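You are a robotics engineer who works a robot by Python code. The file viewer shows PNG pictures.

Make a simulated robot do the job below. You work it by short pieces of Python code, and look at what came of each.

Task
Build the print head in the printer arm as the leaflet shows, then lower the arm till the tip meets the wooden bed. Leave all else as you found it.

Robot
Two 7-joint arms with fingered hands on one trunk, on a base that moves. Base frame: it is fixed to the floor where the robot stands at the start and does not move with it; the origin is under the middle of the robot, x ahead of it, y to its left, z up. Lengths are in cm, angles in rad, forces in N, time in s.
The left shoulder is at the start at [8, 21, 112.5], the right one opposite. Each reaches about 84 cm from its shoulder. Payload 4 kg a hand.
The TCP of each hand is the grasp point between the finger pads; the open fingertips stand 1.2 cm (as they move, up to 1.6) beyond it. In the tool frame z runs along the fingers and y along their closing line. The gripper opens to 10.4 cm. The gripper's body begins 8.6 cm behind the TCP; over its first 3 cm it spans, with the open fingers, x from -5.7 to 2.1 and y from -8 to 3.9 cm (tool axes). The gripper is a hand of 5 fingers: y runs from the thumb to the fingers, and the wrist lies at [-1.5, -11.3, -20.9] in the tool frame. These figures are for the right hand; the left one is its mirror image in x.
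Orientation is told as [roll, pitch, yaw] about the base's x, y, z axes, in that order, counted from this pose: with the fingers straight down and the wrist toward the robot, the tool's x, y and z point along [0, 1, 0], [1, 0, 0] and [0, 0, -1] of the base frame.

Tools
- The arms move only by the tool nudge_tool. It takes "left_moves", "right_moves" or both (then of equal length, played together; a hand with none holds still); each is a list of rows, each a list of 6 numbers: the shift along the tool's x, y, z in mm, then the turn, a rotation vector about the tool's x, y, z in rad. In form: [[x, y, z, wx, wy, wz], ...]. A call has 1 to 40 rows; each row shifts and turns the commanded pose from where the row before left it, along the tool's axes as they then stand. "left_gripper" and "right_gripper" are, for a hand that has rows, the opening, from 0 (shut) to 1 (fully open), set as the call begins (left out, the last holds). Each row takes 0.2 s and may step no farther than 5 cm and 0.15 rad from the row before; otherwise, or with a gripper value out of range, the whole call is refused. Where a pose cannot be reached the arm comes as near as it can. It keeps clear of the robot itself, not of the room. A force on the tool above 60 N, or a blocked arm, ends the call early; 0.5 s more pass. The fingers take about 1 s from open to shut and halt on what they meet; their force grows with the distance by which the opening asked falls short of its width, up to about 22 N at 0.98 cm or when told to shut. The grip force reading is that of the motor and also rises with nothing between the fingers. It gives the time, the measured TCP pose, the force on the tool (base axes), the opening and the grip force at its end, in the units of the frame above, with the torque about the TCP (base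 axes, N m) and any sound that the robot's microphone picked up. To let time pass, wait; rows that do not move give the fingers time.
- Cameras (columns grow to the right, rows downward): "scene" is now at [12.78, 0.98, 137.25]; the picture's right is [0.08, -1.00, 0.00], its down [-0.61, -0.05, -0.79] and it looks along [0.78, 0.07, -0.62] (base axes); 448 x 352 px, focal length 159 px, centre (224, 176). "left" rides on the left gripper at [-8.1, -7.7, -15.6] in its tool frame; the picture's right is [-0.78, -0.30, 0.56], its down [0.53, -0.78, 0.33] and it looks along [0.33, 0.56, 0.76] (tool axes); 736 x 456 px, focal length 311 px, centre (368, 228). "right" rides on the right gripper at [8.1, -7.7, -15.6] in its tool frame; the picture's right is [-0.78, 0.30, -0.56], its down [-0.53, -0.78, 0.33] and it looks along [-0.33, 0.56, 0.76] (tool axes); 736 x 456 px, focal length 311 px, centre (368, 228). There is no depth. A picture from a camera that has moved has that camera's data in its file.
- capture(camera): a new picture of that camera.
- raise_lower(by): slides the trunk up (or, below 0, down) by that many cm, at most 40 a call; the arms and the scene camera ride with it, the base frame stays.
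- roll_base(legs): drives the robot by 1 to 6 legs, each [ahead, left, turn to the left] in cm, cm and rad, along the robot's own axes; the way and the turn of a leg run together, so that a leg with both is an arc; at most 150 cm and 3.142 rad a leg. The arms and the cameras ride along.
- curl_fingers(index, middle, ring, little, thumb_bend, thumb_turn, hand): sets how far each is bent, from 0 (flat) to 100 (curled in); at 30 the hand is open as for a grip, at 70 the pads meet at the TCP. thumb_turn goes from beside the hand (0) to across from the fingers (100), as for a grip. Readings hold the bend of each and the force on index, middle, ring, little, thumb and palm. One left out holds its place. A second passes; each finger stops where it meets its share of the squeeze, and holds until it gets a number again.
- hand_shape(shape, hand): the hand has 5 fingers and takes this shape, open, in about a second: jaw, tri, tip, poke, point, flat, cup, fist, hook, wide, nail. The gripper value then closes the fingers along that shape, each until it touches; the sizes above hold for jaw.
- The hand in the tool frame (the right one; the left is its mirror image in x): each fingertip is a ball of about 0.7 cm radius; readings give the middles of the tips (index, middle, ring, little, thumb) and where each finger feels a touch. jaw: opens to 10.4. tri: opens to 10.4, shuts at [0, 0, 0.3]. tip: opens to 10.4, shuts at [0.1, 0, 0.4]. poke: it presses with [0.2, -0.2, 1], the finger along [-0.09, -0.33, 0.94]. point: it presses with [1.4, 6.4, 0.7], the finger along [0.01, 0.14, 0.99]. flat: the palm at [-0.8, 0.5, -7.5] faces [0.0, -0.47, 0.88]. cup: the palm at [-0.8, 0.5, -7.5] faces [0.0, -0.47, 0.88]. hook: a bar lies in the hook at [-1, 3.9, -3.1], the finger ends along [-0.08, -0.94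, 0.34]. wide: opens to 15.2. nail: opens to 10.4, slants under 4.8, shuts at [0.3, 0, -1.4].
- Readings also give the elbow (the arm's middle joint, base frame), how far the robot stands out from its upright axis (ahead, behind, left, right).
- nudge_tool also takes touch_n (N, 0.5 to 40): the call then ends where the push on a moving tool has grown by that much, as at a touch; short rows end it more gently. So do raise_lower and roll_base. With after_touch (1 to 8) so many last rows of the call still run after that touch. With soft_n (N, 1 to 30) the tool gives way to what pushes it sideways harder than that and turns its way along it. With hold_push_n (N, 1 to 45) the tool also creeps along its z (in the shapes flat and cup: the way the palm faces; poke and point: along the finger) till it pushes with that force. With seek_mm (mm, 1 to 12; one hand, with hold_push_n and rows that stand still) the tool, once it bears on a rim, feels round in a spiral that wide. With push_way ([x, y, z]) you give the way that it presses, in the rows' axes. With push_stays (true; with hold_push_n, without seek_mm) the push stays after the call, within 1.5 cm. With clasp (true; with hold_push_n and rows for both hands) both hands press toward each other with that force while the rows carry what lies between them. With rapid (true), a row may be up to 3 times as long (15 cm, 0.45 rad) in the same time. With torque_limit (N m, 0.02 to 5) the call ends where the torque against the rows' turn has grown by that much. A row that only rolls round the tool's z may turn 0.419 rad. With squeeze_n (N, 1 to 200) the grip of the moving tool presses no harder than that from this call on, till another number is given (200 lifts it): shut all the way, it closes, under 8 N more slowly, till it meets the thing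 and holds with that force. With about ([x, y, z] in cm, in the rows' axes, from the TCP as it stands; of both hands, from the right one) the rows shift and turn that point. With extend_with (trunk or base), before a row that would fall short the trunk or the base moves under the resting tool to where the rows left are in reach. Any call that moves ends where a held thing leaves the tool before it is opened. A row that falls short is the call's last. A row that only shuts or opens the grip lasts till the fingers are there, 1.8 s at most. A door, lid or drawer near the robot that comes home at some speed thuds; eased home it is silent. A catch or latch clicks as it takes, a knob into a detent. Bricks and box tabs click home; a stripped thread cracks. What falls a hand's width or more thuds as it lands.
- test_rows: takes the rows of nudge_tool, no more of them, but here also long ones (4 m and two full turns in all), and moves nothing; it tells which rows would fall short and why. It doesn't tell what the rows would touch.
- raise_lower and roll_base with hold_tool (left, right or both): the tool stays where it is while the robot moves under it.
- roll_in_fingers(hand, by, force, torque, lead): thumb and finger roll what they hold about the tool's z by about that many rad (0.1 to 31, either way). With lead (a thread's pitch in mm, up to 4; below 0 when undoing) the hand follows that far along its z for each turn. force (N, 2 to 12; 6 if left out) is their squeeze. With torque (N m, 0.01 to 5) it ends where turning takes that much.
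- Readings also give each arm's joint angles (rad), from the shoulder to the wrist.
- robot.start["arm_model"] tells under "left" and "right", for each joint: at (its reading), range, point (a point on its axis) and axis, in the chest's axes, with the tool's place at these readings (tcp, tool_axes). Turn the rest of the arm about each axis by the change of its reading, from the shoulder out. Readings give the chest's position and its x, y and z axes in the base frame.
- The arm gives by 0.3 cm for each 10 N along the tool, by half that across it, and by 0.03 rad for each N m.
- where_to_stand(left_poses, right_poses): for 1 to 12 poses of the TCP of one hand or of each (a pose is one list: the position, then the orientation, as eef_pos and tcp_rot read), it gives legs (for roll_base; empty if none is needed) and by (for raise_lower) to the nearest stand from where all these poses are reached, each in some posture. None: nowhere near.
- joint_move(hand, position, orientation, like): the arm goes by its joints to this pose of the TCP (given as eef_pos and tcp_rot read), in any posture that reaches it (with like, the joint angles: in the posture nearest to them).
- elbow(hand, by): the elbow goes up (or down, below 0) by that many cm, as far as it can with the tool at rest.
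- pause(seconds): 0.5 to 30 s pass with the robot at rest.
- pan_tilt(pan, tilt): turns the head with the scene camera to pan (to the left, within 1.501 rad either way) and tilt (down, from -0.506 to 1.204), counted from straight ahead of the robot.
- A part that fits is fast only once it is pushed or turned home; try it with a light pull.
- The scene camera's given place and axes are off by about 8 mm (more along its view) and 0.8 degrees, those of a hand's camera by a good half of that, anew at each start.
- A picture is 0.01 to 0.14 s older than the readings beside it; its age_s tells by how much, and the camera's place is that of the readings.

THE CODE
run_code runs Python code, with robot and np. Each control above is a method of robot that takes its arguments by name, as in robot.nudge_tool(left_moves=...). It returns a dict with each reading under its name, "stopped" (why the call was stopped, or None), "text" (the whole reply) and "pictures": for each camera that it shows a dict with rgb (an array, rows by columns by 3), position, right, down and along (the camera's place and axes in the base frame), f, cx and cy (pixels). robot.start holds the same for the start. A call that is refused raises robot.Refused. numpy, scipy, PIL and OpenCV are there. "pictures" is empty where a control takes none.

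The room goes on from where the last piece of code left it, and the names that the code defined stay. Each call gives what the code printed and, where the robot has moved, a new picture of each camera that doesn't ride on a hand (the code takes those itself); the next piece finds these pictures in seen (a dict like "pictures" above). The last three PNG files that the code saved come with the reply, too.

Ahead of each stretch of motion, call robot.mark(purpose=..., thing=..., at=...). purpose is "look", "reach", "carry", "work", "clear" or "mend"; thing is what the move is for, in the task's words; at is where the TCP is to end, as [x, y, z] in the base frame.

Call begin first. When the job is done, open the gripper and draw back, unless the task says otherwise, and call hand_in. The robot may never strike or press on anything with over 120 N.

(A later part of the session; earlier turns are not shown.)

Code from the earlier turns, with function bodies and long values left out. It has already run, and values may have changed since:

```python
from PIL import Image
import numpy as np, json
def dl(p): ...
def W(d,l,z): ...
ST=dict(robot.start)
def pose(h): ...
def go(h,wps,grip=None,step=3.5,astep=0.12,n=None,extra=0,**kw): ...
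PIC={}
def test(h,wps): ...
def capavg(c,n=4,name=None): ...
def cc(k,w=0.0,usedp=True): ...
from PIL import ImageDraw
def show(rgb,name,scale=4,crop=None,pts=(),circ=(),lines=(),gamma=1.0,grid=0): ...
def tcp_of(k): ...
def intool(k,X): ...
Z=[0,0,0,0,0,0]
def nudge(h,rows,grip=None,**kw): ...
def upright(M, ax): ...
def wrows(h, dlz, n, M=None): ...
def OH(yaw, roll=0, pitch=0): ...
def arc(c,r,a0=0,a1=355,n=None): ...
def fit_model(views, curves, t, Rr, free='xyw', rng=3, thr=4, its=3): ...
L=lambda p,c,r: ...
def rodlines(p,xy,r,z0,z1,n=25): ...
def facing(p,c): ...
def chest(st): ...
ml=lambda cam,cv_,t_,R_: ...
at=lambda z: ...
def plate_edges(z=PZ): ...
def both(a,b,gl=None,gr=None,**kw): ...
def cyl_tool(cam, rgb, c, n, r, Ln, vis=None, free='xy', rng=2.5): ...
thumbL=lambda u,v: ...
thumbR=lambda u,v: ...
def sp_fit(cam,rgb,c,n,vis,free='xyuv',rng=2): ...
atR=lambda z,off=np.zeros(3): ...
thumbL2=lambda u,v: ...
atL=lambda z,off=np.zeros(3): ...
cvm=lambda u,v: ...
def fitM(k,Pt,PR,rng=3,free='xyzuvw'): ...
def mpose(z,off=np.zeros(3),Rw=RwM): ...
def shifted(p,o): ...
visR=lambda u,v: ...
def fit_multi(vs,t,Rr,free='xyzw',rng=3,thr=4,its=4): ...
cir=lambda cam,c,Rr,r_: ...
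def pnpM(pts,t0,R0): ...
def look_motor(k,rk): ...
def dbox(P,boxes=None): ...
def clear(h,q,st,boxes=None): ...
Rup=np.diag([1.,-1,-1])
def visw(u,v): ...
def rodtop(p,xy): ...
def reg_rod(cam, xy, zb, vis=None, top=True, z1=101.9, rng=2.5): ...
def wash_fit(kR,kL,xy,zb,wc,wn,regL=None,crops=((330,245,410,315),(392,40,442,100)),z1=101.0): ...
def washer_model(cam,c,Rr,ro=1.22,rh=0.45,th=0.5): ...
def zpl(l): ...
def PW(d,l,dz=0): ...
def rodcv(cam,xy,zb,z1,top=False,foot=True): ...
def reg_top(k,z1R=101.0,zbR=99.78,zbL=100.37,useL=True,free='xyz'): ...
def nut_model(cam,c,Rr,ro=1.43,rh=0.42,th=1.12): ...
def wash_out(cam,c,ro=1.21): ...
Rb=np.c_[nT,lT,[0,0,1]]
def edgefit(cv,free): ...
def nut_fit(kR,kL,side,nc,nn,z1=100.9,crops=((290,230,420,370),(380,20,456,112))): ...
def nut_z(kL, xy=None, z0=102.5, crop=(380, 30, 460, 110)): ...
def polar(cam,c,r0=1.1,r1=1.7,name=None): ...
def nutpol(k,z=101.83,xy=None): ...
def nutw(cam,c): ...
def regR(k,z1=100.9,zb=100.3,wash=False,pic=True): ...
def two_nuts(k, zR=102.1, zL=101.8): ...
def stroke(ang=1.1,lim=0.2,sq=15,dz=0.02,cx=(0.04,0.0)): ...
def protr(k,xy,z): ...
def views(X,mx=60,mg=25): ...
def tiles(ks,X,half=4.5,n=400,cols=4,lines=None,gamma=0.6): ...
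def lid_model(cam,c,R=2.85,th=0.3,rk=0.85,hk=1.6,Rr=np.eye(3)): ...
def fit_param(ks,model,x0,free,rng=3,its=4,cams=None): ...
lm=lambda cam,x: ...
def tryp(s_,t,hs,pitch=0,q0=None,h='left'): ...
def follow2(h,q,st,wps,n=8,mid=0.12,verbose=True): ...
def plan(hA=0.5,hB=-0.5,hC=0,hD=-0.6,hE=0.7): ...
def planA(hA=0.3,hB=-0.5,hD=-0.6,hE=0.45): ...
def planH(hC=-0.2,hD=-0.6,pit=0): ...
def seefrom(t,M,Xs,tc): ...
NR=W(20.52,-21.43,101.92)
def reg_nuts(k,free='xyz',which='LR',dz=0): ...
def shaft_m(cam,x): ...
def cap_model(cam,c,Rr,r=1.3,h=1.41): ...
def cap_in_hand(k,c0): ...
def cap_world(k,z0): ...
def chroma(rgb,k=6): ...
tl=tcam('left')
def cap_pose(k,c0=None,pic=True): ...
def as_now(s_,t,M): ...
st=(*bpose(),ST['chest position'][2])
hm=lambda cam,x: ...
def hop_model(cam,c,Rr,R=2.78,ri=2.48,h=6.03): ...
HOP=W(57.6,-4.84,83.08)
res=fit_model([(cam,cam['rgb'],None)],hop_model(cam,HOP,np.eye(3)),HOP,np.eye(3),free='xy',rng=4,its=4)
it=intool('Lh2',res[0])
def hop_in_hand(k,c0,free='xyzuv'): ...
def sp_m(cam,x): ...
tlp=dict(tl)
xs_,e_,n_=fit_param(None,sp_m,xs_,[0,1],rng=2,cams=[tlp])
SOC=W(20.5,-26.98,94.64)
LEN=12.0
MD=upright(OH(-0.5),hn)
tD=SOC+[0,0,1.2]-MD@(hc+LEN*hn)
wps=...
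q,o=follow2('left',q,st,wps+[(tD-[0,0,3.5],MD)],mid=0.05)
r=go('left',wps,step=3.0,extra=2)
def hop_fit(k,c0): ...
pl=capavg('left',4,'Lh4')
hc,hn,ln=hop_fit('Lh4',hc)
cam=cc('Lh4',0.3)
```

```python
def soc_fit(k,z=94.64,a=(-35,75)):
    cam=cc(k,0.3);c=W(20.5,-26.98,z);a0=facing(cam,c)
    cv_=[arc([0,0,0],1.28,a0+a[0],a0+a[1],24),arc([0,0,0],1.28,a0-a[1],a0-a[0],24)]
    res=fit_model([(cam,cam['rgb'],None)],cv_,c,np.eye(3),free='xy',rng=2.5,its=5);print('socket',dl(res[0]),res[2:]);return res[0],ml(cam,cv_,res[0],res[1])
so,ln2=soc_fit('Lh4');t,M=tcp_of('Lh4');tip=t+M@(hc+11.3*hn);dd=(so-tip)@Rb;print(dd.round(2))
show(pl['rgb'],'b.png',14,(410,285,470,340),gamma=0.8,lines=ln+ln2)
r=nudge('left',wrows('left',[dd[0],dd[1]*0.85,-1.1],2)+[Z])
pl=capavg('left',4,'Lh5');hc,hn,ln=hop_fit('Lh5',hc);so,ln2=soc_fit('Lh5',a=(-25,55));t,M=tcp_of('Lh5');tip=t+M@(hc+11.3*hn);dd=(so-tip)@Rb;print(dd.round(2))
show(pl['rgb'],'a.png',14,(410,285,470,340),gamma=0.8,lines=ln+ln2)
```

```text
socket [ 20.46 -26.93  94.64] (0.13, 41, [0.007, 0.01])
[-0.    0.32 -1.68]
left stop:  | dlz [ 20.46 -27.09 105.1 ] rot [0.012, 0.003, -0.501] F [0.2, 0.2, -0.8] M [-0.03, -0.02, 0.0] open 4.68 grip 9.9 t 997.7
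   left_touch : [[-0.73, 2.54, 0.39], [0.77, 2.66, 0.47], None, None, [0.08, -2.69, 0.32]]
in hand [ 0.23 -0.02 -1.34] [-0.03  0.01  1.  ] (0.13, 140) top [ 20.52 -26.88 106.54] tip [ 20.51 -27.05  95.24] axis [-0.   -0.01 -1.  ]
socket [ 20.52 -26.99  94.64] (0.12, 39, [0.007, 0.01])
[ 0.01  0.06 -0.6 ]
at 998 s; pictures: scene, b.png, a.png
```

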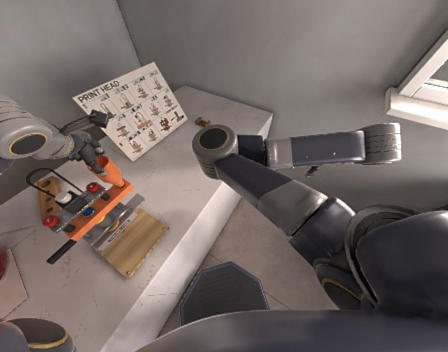

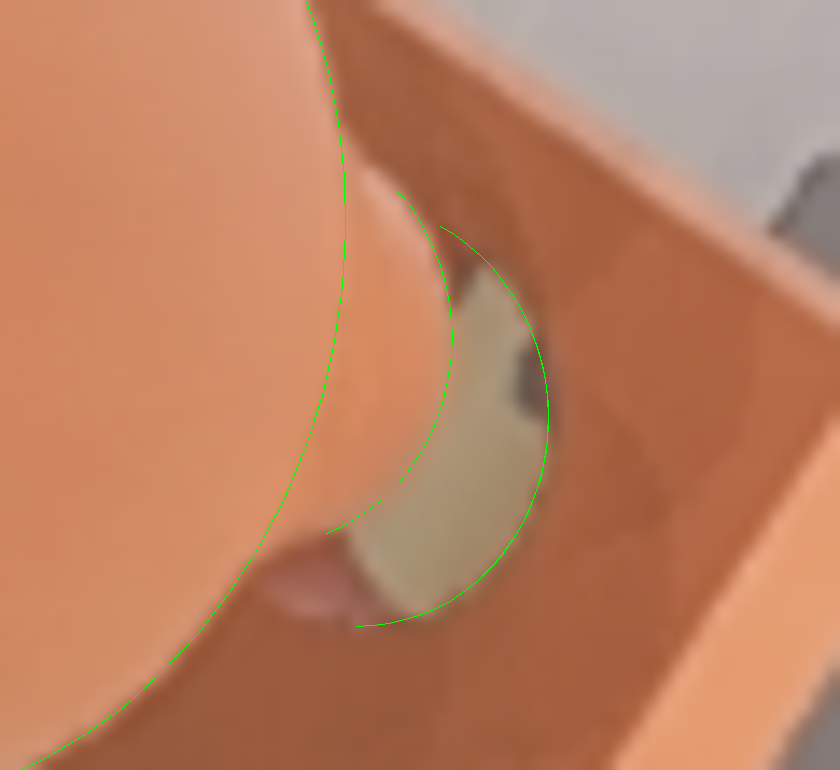

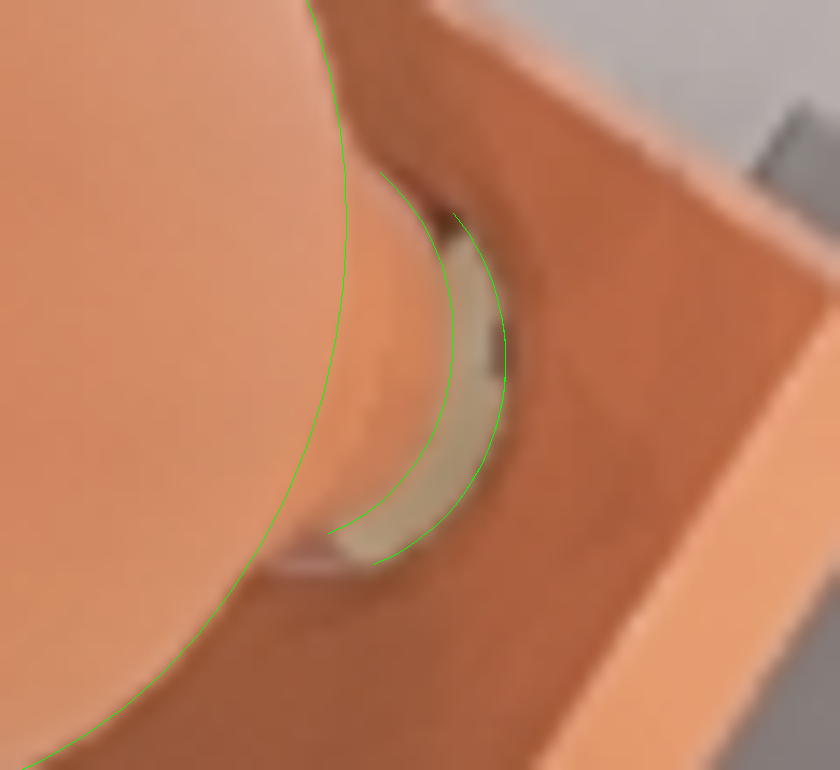

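```python
r=nudge('left',wrows('left',[0.0,0.05,-0.15],1)+wrows('left',[0,0,-2.6],12),touch_n=5)
print(r['left_finger forces'],r.get('left_touch'))
pl=capavg('left',4,'Lh6');hc,hn,ln=hop_fit('Lh6',hc);cam=cc('Lh6',0.3)
show(pl['rgb'],'a.png',5,(290,210,540,420),gamma=0.8,lines=ln+[L(cam,NR,1.43)])
```

```text
left stop:  | dlz [ 20.42 -26.94 102.48] rot [0.012, 0.001, -0.501] F [0.7, 0.4, -0.5] M [-0.03, -0.05, 0.03] open 4.05 grip 8.7 t 1000.8
   left_touch : [[-0.76, 2.37, 0.38], [0.64, 2.68, 0.74], None, None, [0.02, -2.69, 0.31]]
[3.1, 5.5, 0.0, 0.1, 8.0, 0.0] [[-0.76, 2.37, 0.38], [0.64, 2.68, 0.74], None, None, [0.02, -2.69, 0.31]]
in hand [ 0.36 -0.02 -1.26] [-0.05  0.    1.  ] (0.13, 126) top [ 20.57 -26.54 103.83] tip [ 20.41 -26.9   92.54] axis [-0.01 -0.03 -1.  ]
at 1001 s; pictures: scene, a.png
```

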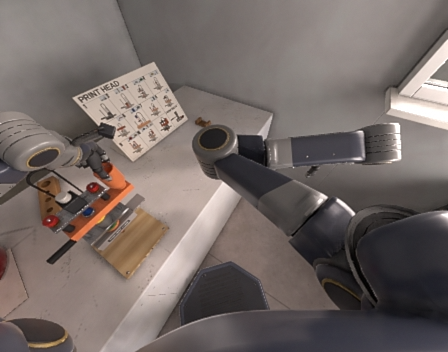

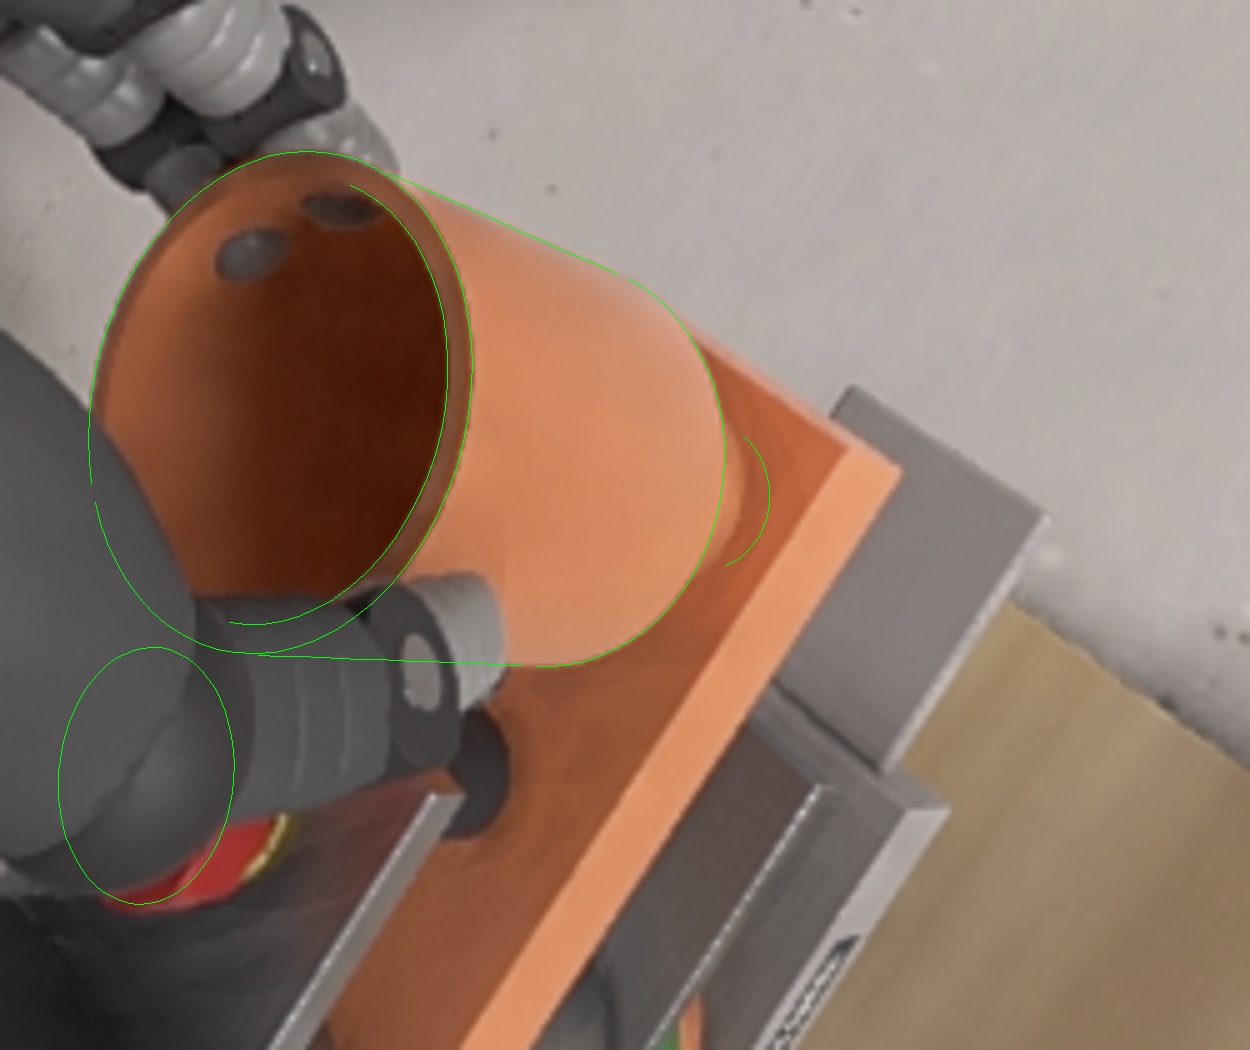

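```python
robot.mark(purpose='work',thing='orange hopper',at=[float(x) for x in W(20.35,-27.2,101.9)])
r=nudge('left',wrows('left',[-0.08,-0.28,-0.15],2)+wrows('left',[0,0,-1.1],9),touch_n=13)
print(r['left_finger forces'],r.get('left_touch'))
pl=capavg('left',4,'Lh7');hc,hn,ln=hop_fit('Lh7',hc);cam=cc('Lh7',0.3)
show(pl['rgb'],'a.png',5,(280,200,540,420),gamma=0.8,lines=ln+[L(cam,NR,1.43)])
```

```text
left stop:  | dlz [ 20.2  -27.29 101.91] rot [0.011, -0.005, -0.502] F [-1.4, 0.1, 10.5] M [0.01, 0.03, 0.01] open 4.15 grip 8.9 t 1003.3
   left_touch : [[-0.69, 2.41, 0.37], [0.59, 2.61, 0.73], None, None, [0.06, -2.63, 0.23]]
[3.1, 6.0, 0.1, 0.0, 10.2, 0.0] [[-0.69, 2.41, 0.37], [0.59, 2.61, 0.73], None, None, [0.06, -2.63, 0.23]]
in hand [ 0.43 -0.08 -1.5 ] [0.01 0.02 1.  ] (0.29, 86) top [ 20.32 -26.87 103.43] tip [ 20.67 -26.81  92.13] axis [ 0.03  0.01 -1.  ]
at 1003 s; pictures: scene, a.png
```

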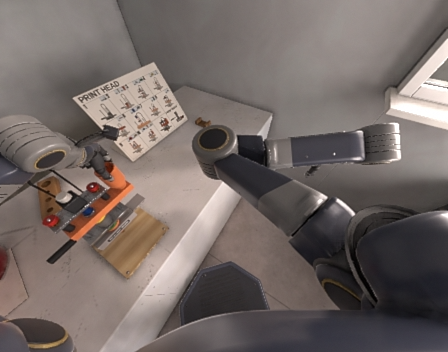

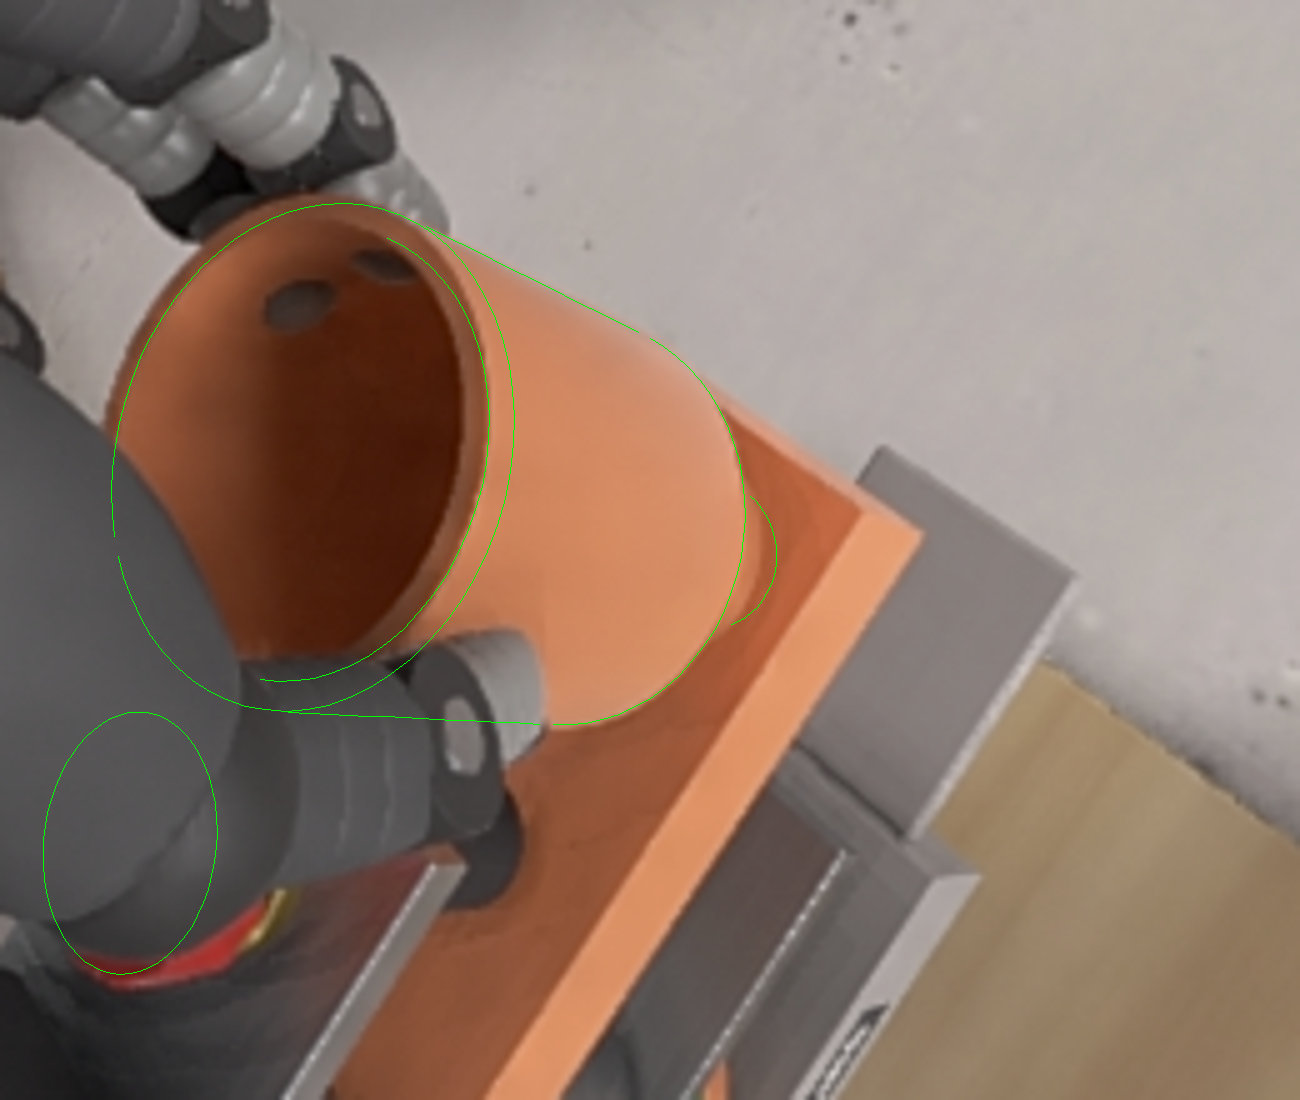

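```python
hc,hn,ln=hop_fit('Lh7',np.array([0.55,-0.03,-1.65]))
r=nudge('left',wrows('left',[0.05,0,-0.6],6),touch_n=8)
print(r['left_finger forces'],r.get('left_touch'))
pl=capavg('left',4,'Lh8');hc,hn,ln=hop_fit('Lh8',hc-[0,0,0.1]);cam=cc('Lh8',0.3)
show(pl['rgb'],'a.png',5,(280,200,540,420),gamma=0.8,lines=ln+[L(cam,NR,1.43)])
```

```text
in hand [ 0.48 -0.04 -1.81] [-0.02 -0.    1.  ] (0.13, 116) top [ 20.37 -26.85 103.74] tip [ 20.35 -26.92  92.44] axis [-0.   -0.01 -1.  ]
left stop:  | dlz [ 20.42 -27.36 101.22] rot [0.011, -0.005, -0.502] F [0.6, -0.5, 11.0] M [0.0, -0.01, -0.05] open 4.18 grip 8.5 t 1004.8
   left_touch : [[-0.65, 2.26, 0.41], [0.71, 2.61, 0.62], None, None, [-0.01, -2.66, 0.24]]
[3.8, 6.7, 0.1, 0.1, 9.3, 0.0] [[-0.65, 2.26, 0.41], [0.71, 2.61, 0.62], None, None, [-0.01, -2.66, 0.24]]
in hand [ 0.47 -0.05 -2.08] [0.01 0.01 1.  ] (0.27, 77) top [ 20.5  -26.83 103.42] tip [ 20.76 -26.74  92.13] axis [ 0.02  0.01 -1.  ]
at 1005 s; pictures: scene, a.png
```

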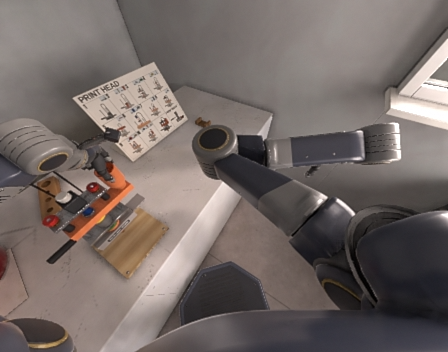

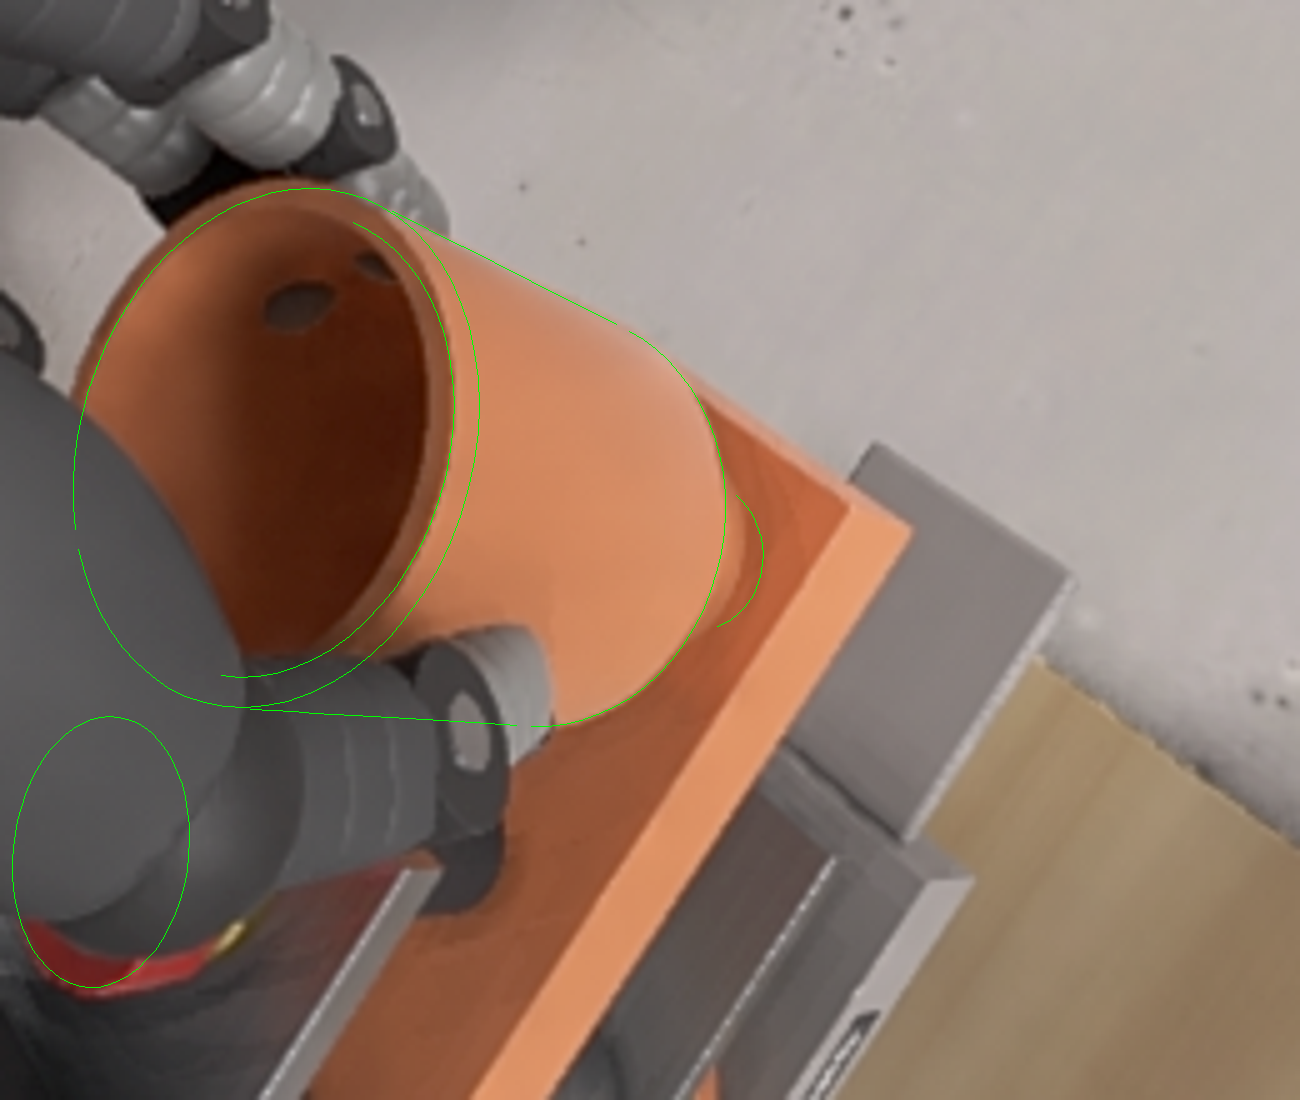

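```python
print([k for k in PIC['LC6'].keys()])
def grid(ks,crop=(300,215,440,355),cols=4,n=400):
    im=Image.new('RGB',(n*cols,n*((len(ks)+cols-1)//cols)))
    for i,k in enumerate(ks):
        a=show(PIC[k]['rgb'],None,n/(crop[2]-crop[0]),crop,gamma=0.7);ImageDraw.Draw(a).text((3,3),k,fill='yellow');im.paste(a,(n*(i%cols),n*(i//cols)))
    return im
grid(['RB2','RB3','RB4','RB5','LC2','LC4','LC5','LC6','RS2','RS3','LS2','LS3']).save('a.png')
grid(['RW4','RW5','RW6','RW7','RN4','RN5','RN6','RN7','RQ2','RQ3','RQ4','RQ5']).save('b.png')
grid(['RP2','RP3','RP4','RP5','RG2','RG3','RG4','RG5','LA11','LA12','LY14','LY15']).save('c.png')
```

```text
['position', 'right', 'down', 'along', 'f', 'cx', 'cy', 'age_s', 'rgb', 'tcp']
at 1005 s; pictures: a.png, b.png, c.png
```

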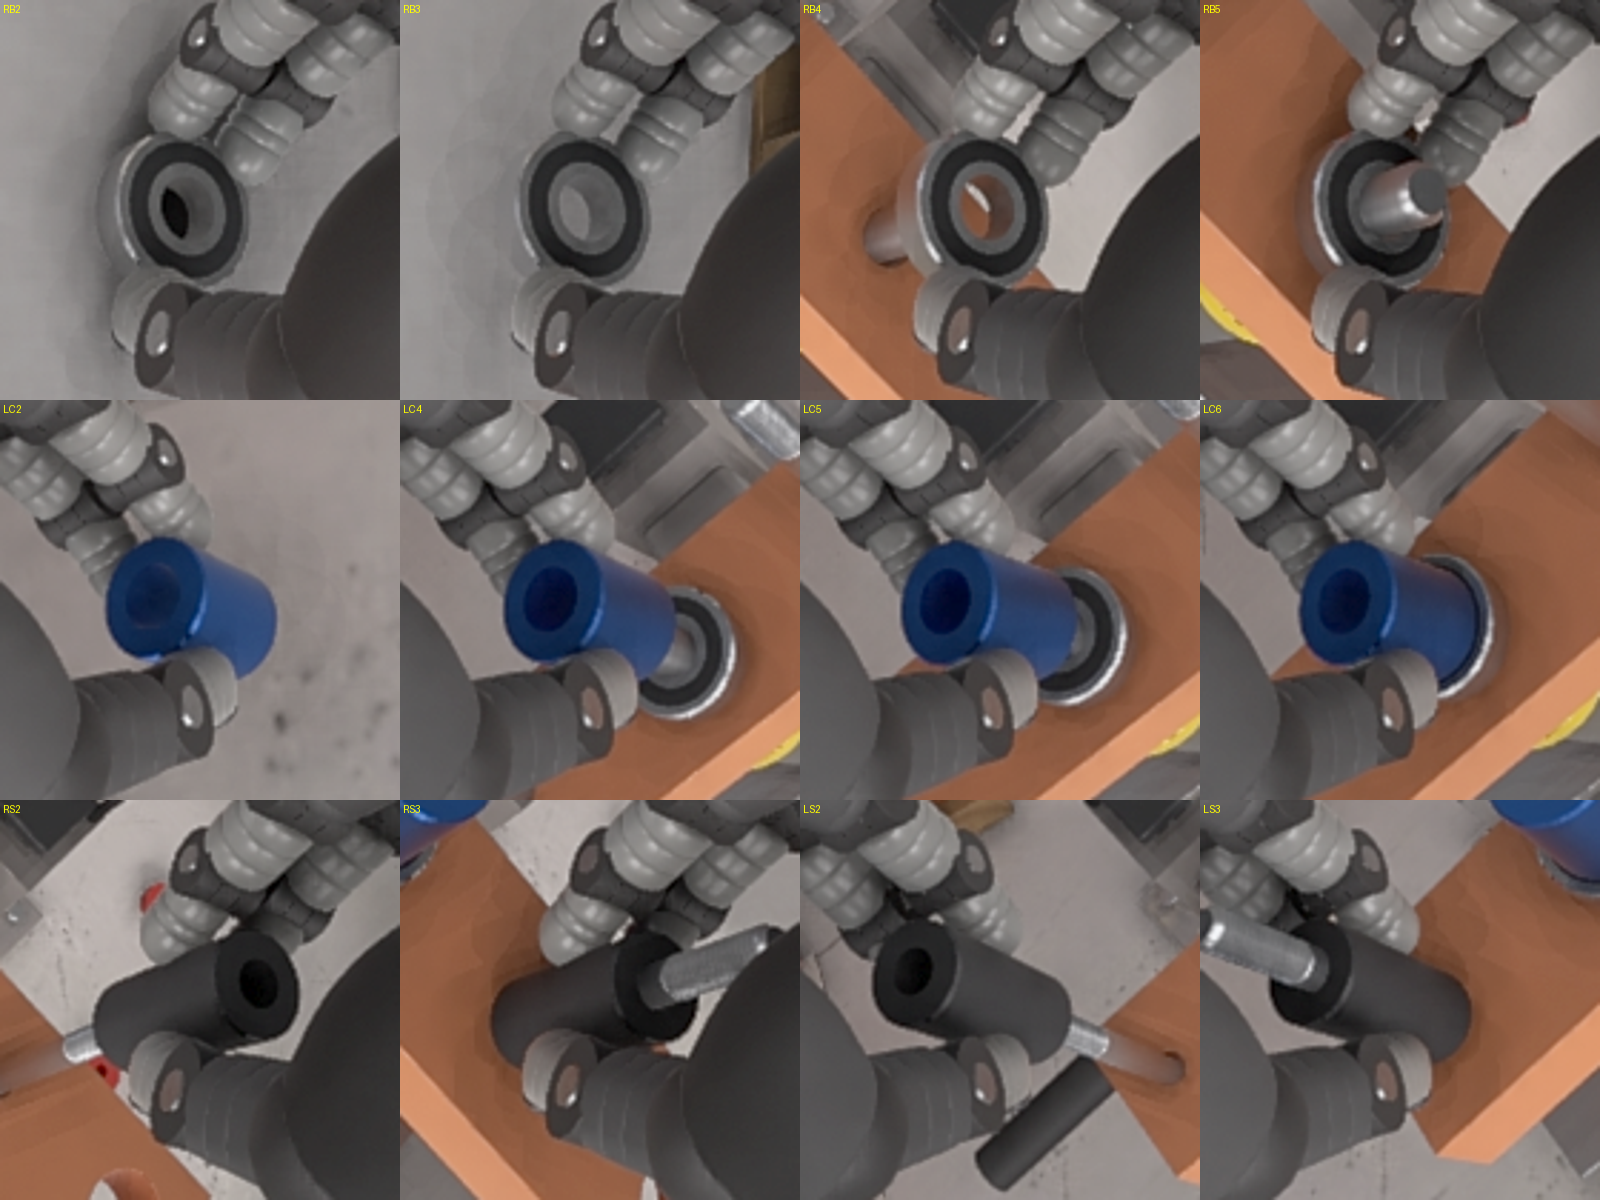

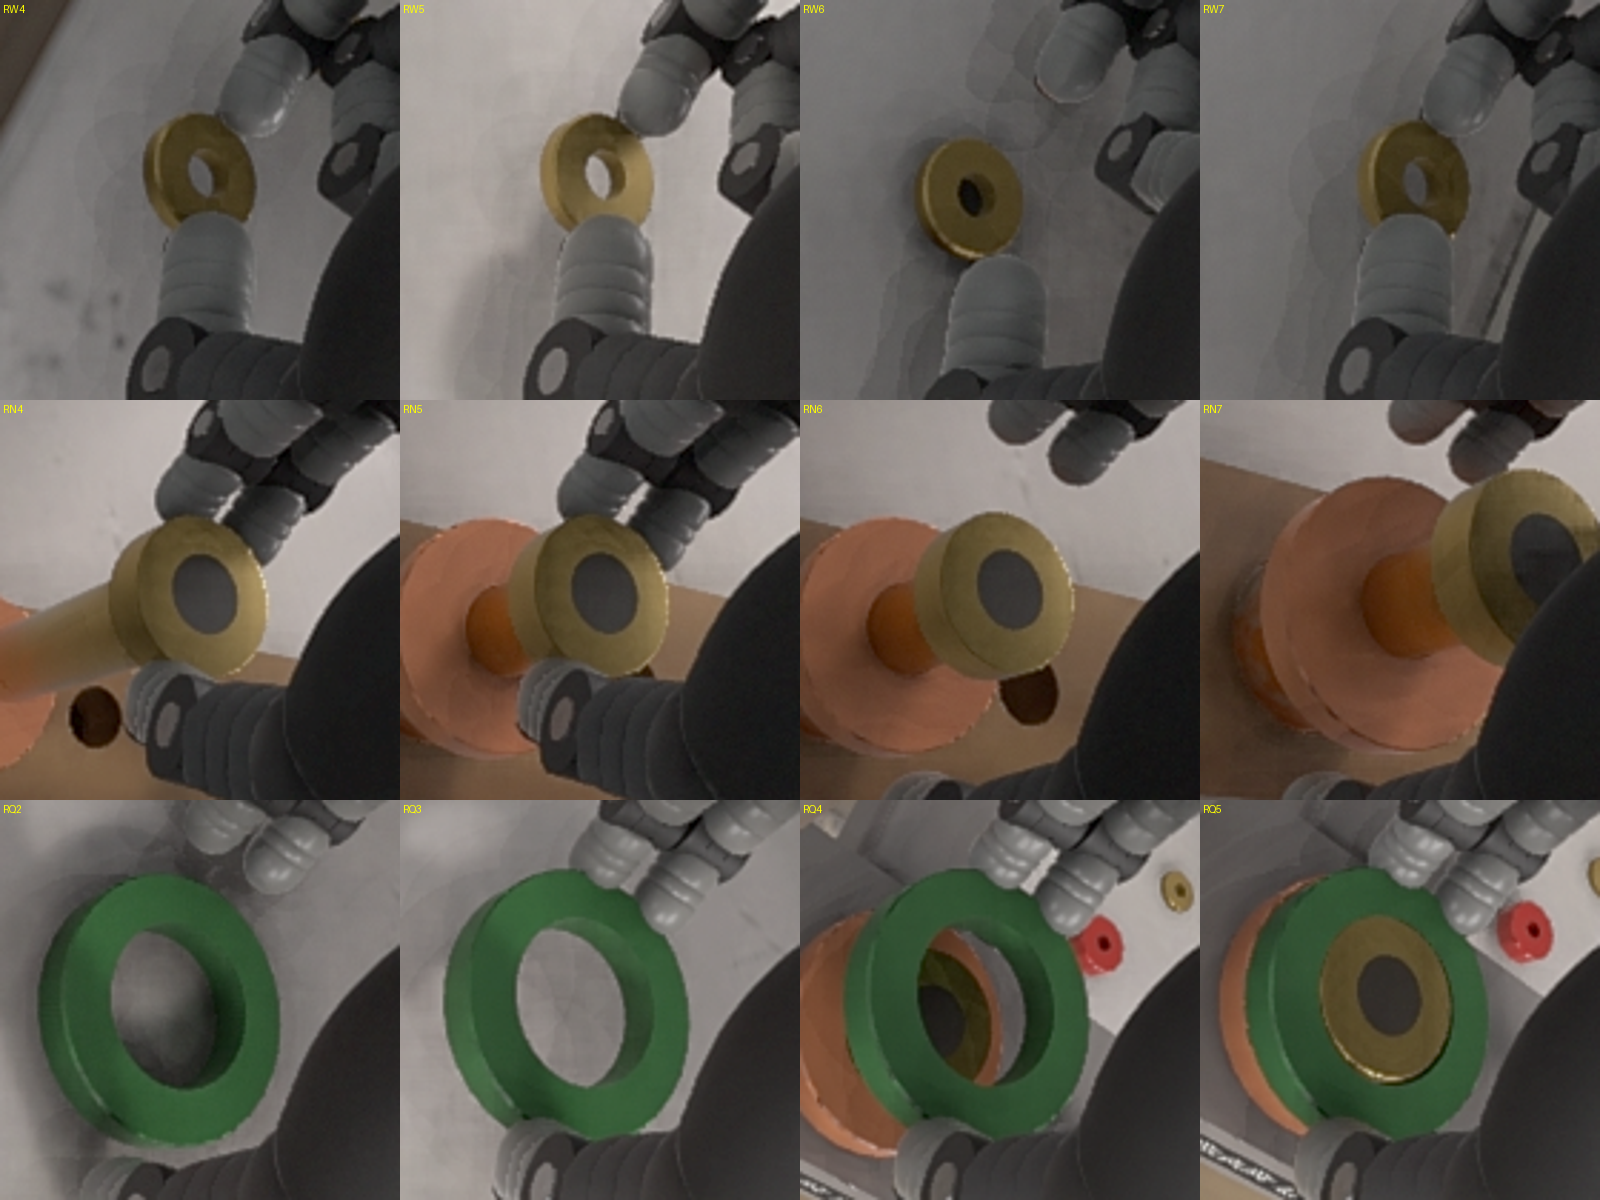

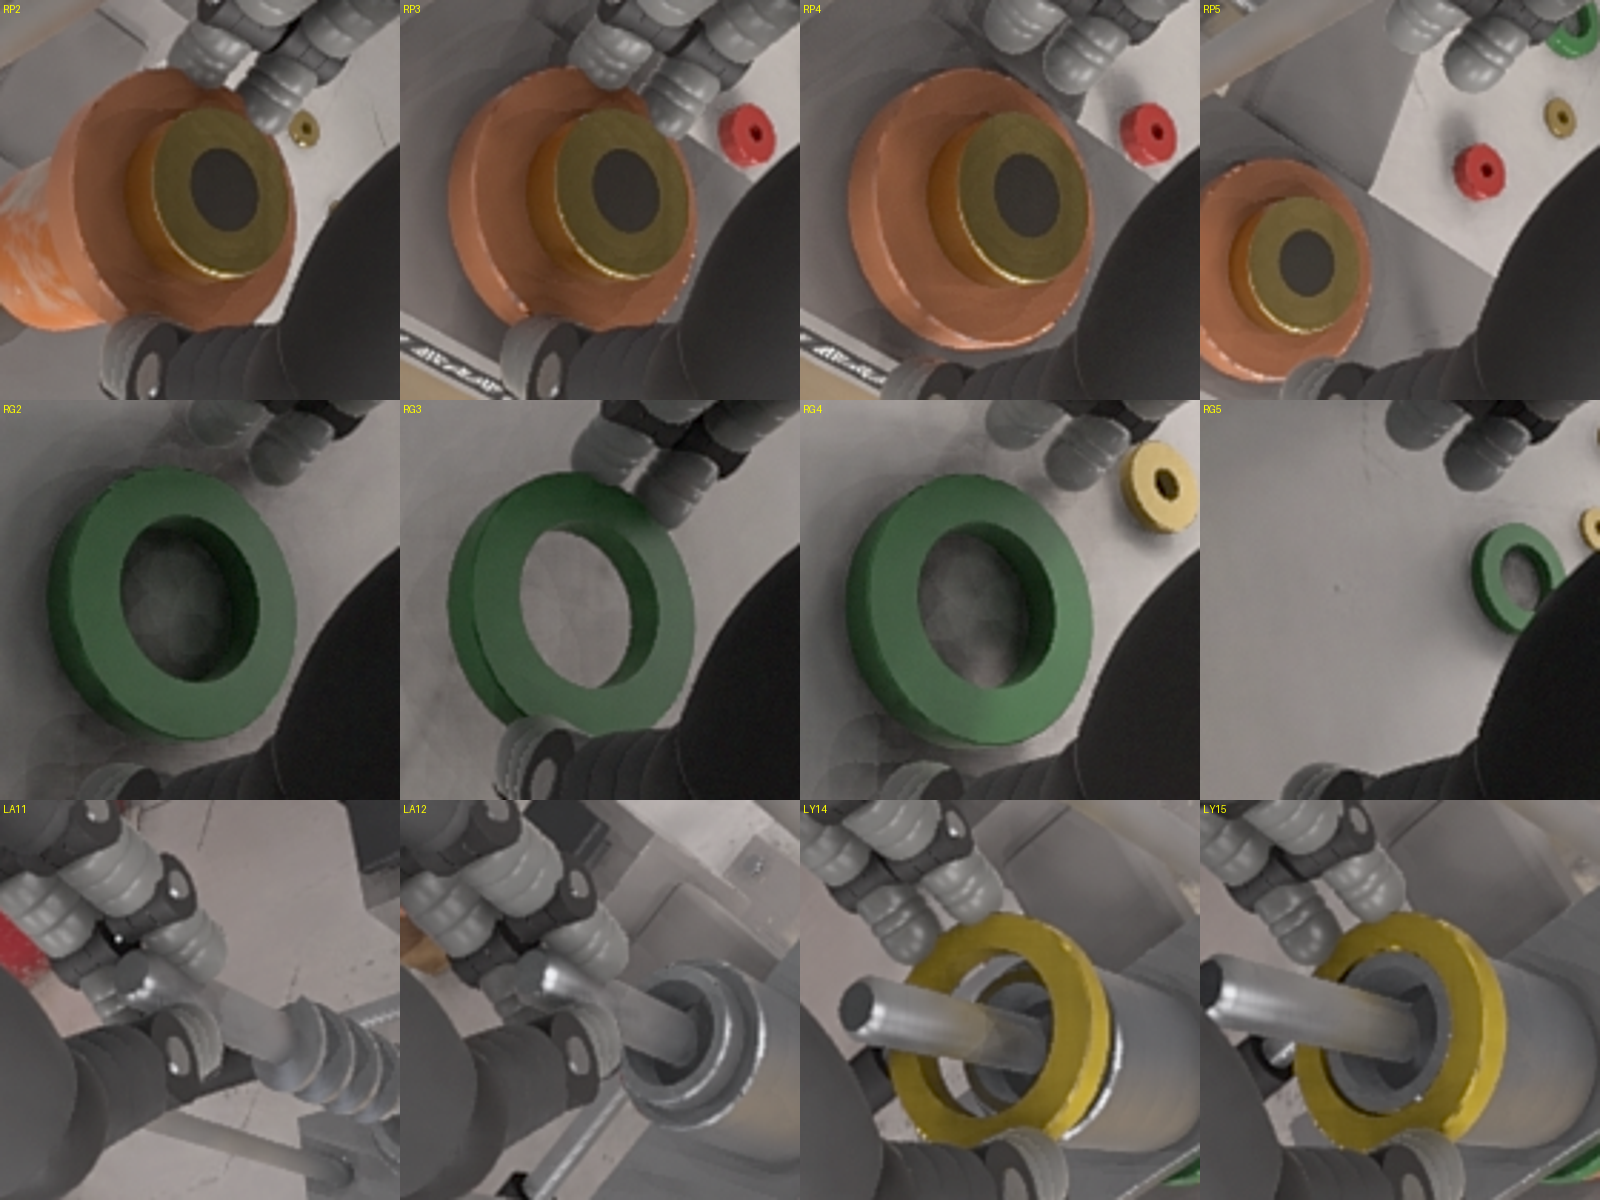

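```python
r=nudge('left',[Z,Z]+wrows('left',[0,0,4.2],3),grip=0.70)
pl=capavg('left',4,'Lh9');cam=cc('Lh9',0.3);t,M=tcp_of('Lh9')
def hop_world(k,z0=103.75):
    cam=cc(k,0.3);c0=W(20.48,-26.93,z0);bst=None
    for dz in (-0.25,0,0.25):
        res=fit_model([(cam,cam['rgb'],None)],hop_model(cam,c0,np.eye(3)),c0+[0,0,dz],np.eye(3),free='xyzuv',rng=3,its=6)
        if bst is None or res[3]-100*res[2]>bst[3]-100*bst[2]: bst=res
    res=bst;print(k,'top',dl(res[0]),'axis',(res[1][:,2]@Rb).round(3),'at the plate',dl(res[0]-9.1*res[1][:,2]),res[2:4])
    return res[0],ml(cam,hop_model(cam,c0,np.eye(3)),res[0],res[1])
ht,ln=hop_world('Lh9');print(intool('Lh9',ht).round(2))
show(pl['rgb'],'a.png',5,(280,200,540,420),gamma=0.8,lines=ln+[L(cam,NR,1.43)])
```

```text
left stop:  | dlz [ 20.33 -27.43 105.12] rot [0.015, 0.004, -0.503] F [0.4, 0.7, 0.3] M [-0.01, 0.04, -0.02] open 7.21 grip 0.1 t 1008.1
Lh9 top [ 20.46 -26.84 103.73] axis [0.   0.01 1.  ] at the plate [ 20.44 -26.9   94.63] (0.13, 153)
[ 0.55 -0.09  1.34]
at 1008 s; pictures: scene, a.png
```

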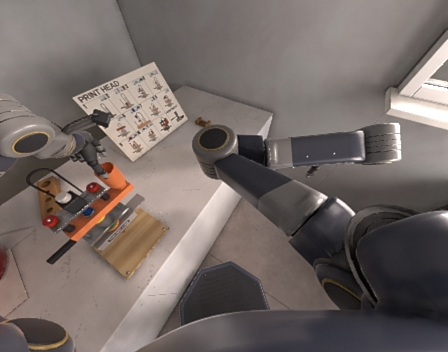

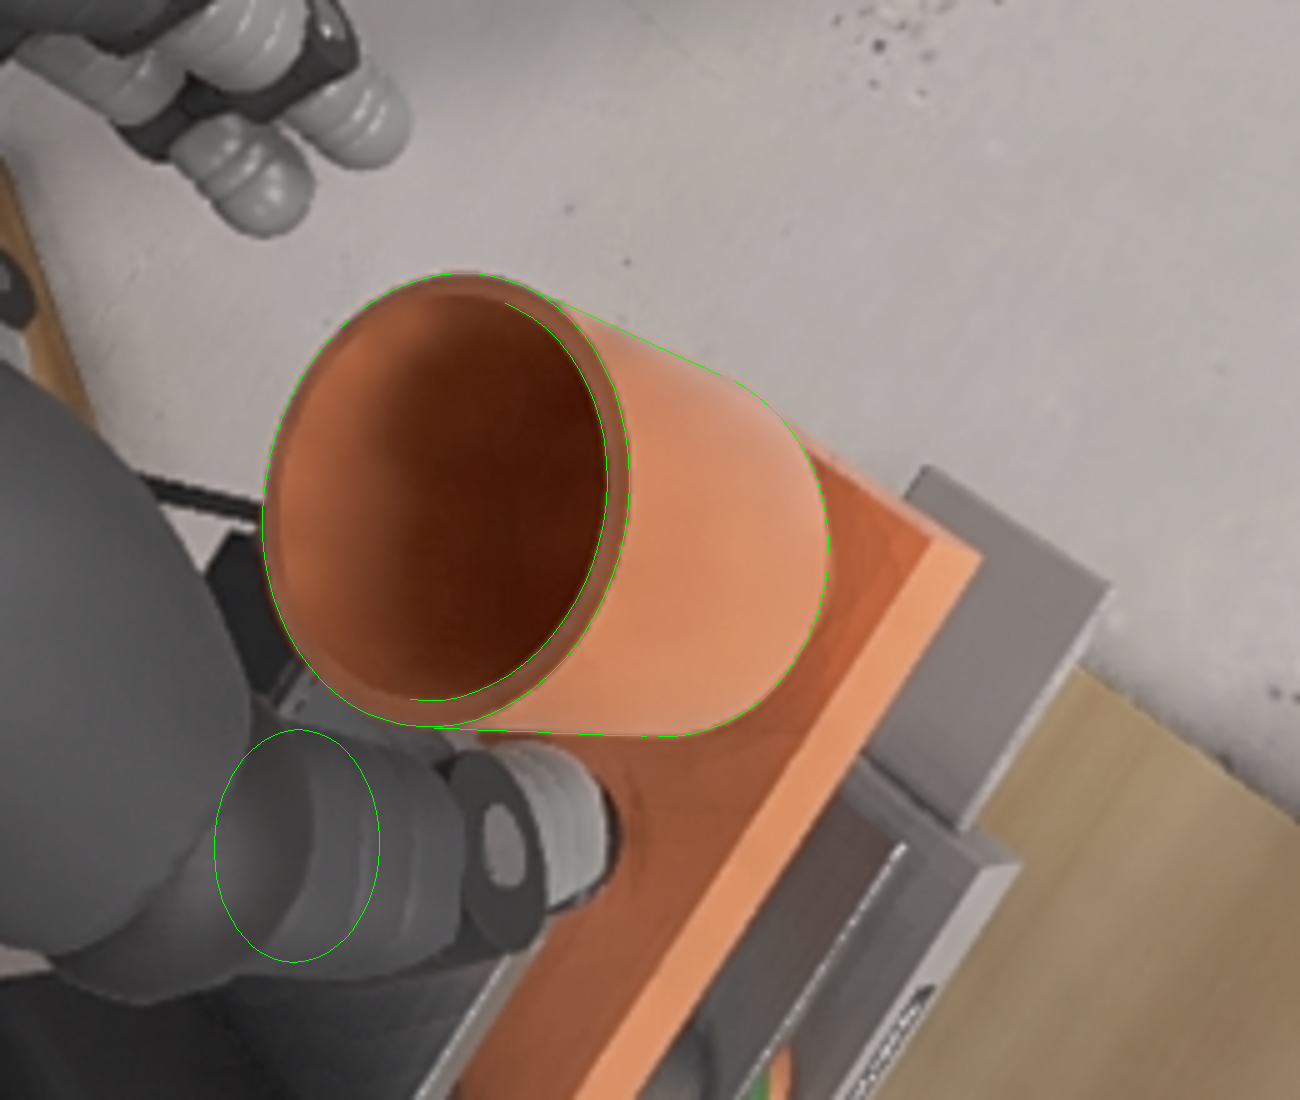

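```python
print(pose('left'))
print(ST.keys())
```

```text
(array([ 73.8 ,  -1.69, 105.12]), array([[ 0.14,  0.99, -0.  ],
       [ 0.99, -0.14,  0.02],
       [ 0.01, -0.  , -1.  ]]))
dict_keys(['stopped', 'text', 'time_s', 'left_eef_pos', 'left_tcp_rot', 'left_force', 'left_moment', 'left_opening', 'left_finger_force', 'left_shape', 'left_bend', 'left_finger forces', 'left_fingertips', 'left_joint angles', 'left_elbow', 'right_eef_pos', 'right_tcp_rot', 'right_force', 'right_moment', 'right_opening', 'right_finger_force', 'right_shape', 'right_bend', 'right_finger forces', 'right_fingertips', 'right_joint angles', 'right_elbow', 'trunk travel left (down, up)', 'robot x, y, heading', 'stands out', 'chest position', 'chest axes', 'head pan, tilt', 'pictures', 'arm_model', "right joints allow a turn about the tool's z of", 'cut short', 'left_mean force', 'right_mean force', 'right_touch', 'stopped in row 5 (right hand)', 'stopped in row 6 (right hand)', 'stopped in row 17 (right hand)', "left joints allow a turn about the tool's z of", 'left_touch', 'right hand out of reach, approached as far as the arm can', 'stopped in row 20 (right hand)', 'stopped in row 9 (right hand)', 'stopped in row 28 (right hand)', 'stopped in row 21 (left hand)', 'stopped in row 4 (left hand)', 'stopped in row 8 (left hand)', 'stopped in row 7 (left hand)', 'stopped in row 12 (right hand)', 'stopped in row 4 (right hand)', 'stopped in row 11 (right hand)', 'stopped in row 5 (left hand)', 'stopped in row 9 (left hand)', 'stopped in row 21 (right hand)', 'stopped in row 20 (left hand)', 'stopped in row 7 (right hand)', 'stopped in row 14 (right hand)', 'stopped in row 8 (right hand)', 'fingers rolled', 'strokes', 'stopped in row 10 (right hand)', 'stopped in row 16 (right hand)', 'stopped in row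 19 (right hand)', 'heard'])
at 1008 s; pictures: none, as the robot has not moved
```

```python
print(Z)
print(ST['left_fingertips'],ST['left_opening'],ST['left_force'])
p=capavg('left',3,'Lh9')
show(p['rgb'],'a.png',1.6,gamma=0.7)
p=capavg('scene',3,'Sh9')
show(p['rgb'],'b.png',2.5,gamma=0.7)
```

```text
[0, 0, 0, 0, 0, 0]
[[-0.9, 4.35, 0.41], [0.79, 4.27, 0.42], [2.5, -0.7, -5.56], [3.63, -0.92, -6.21], [0.04, -4.44, 0.25]] 7.21 [0.4, 0.7, 0.3]
at 1008 s; pictures: a.png, b.png
```

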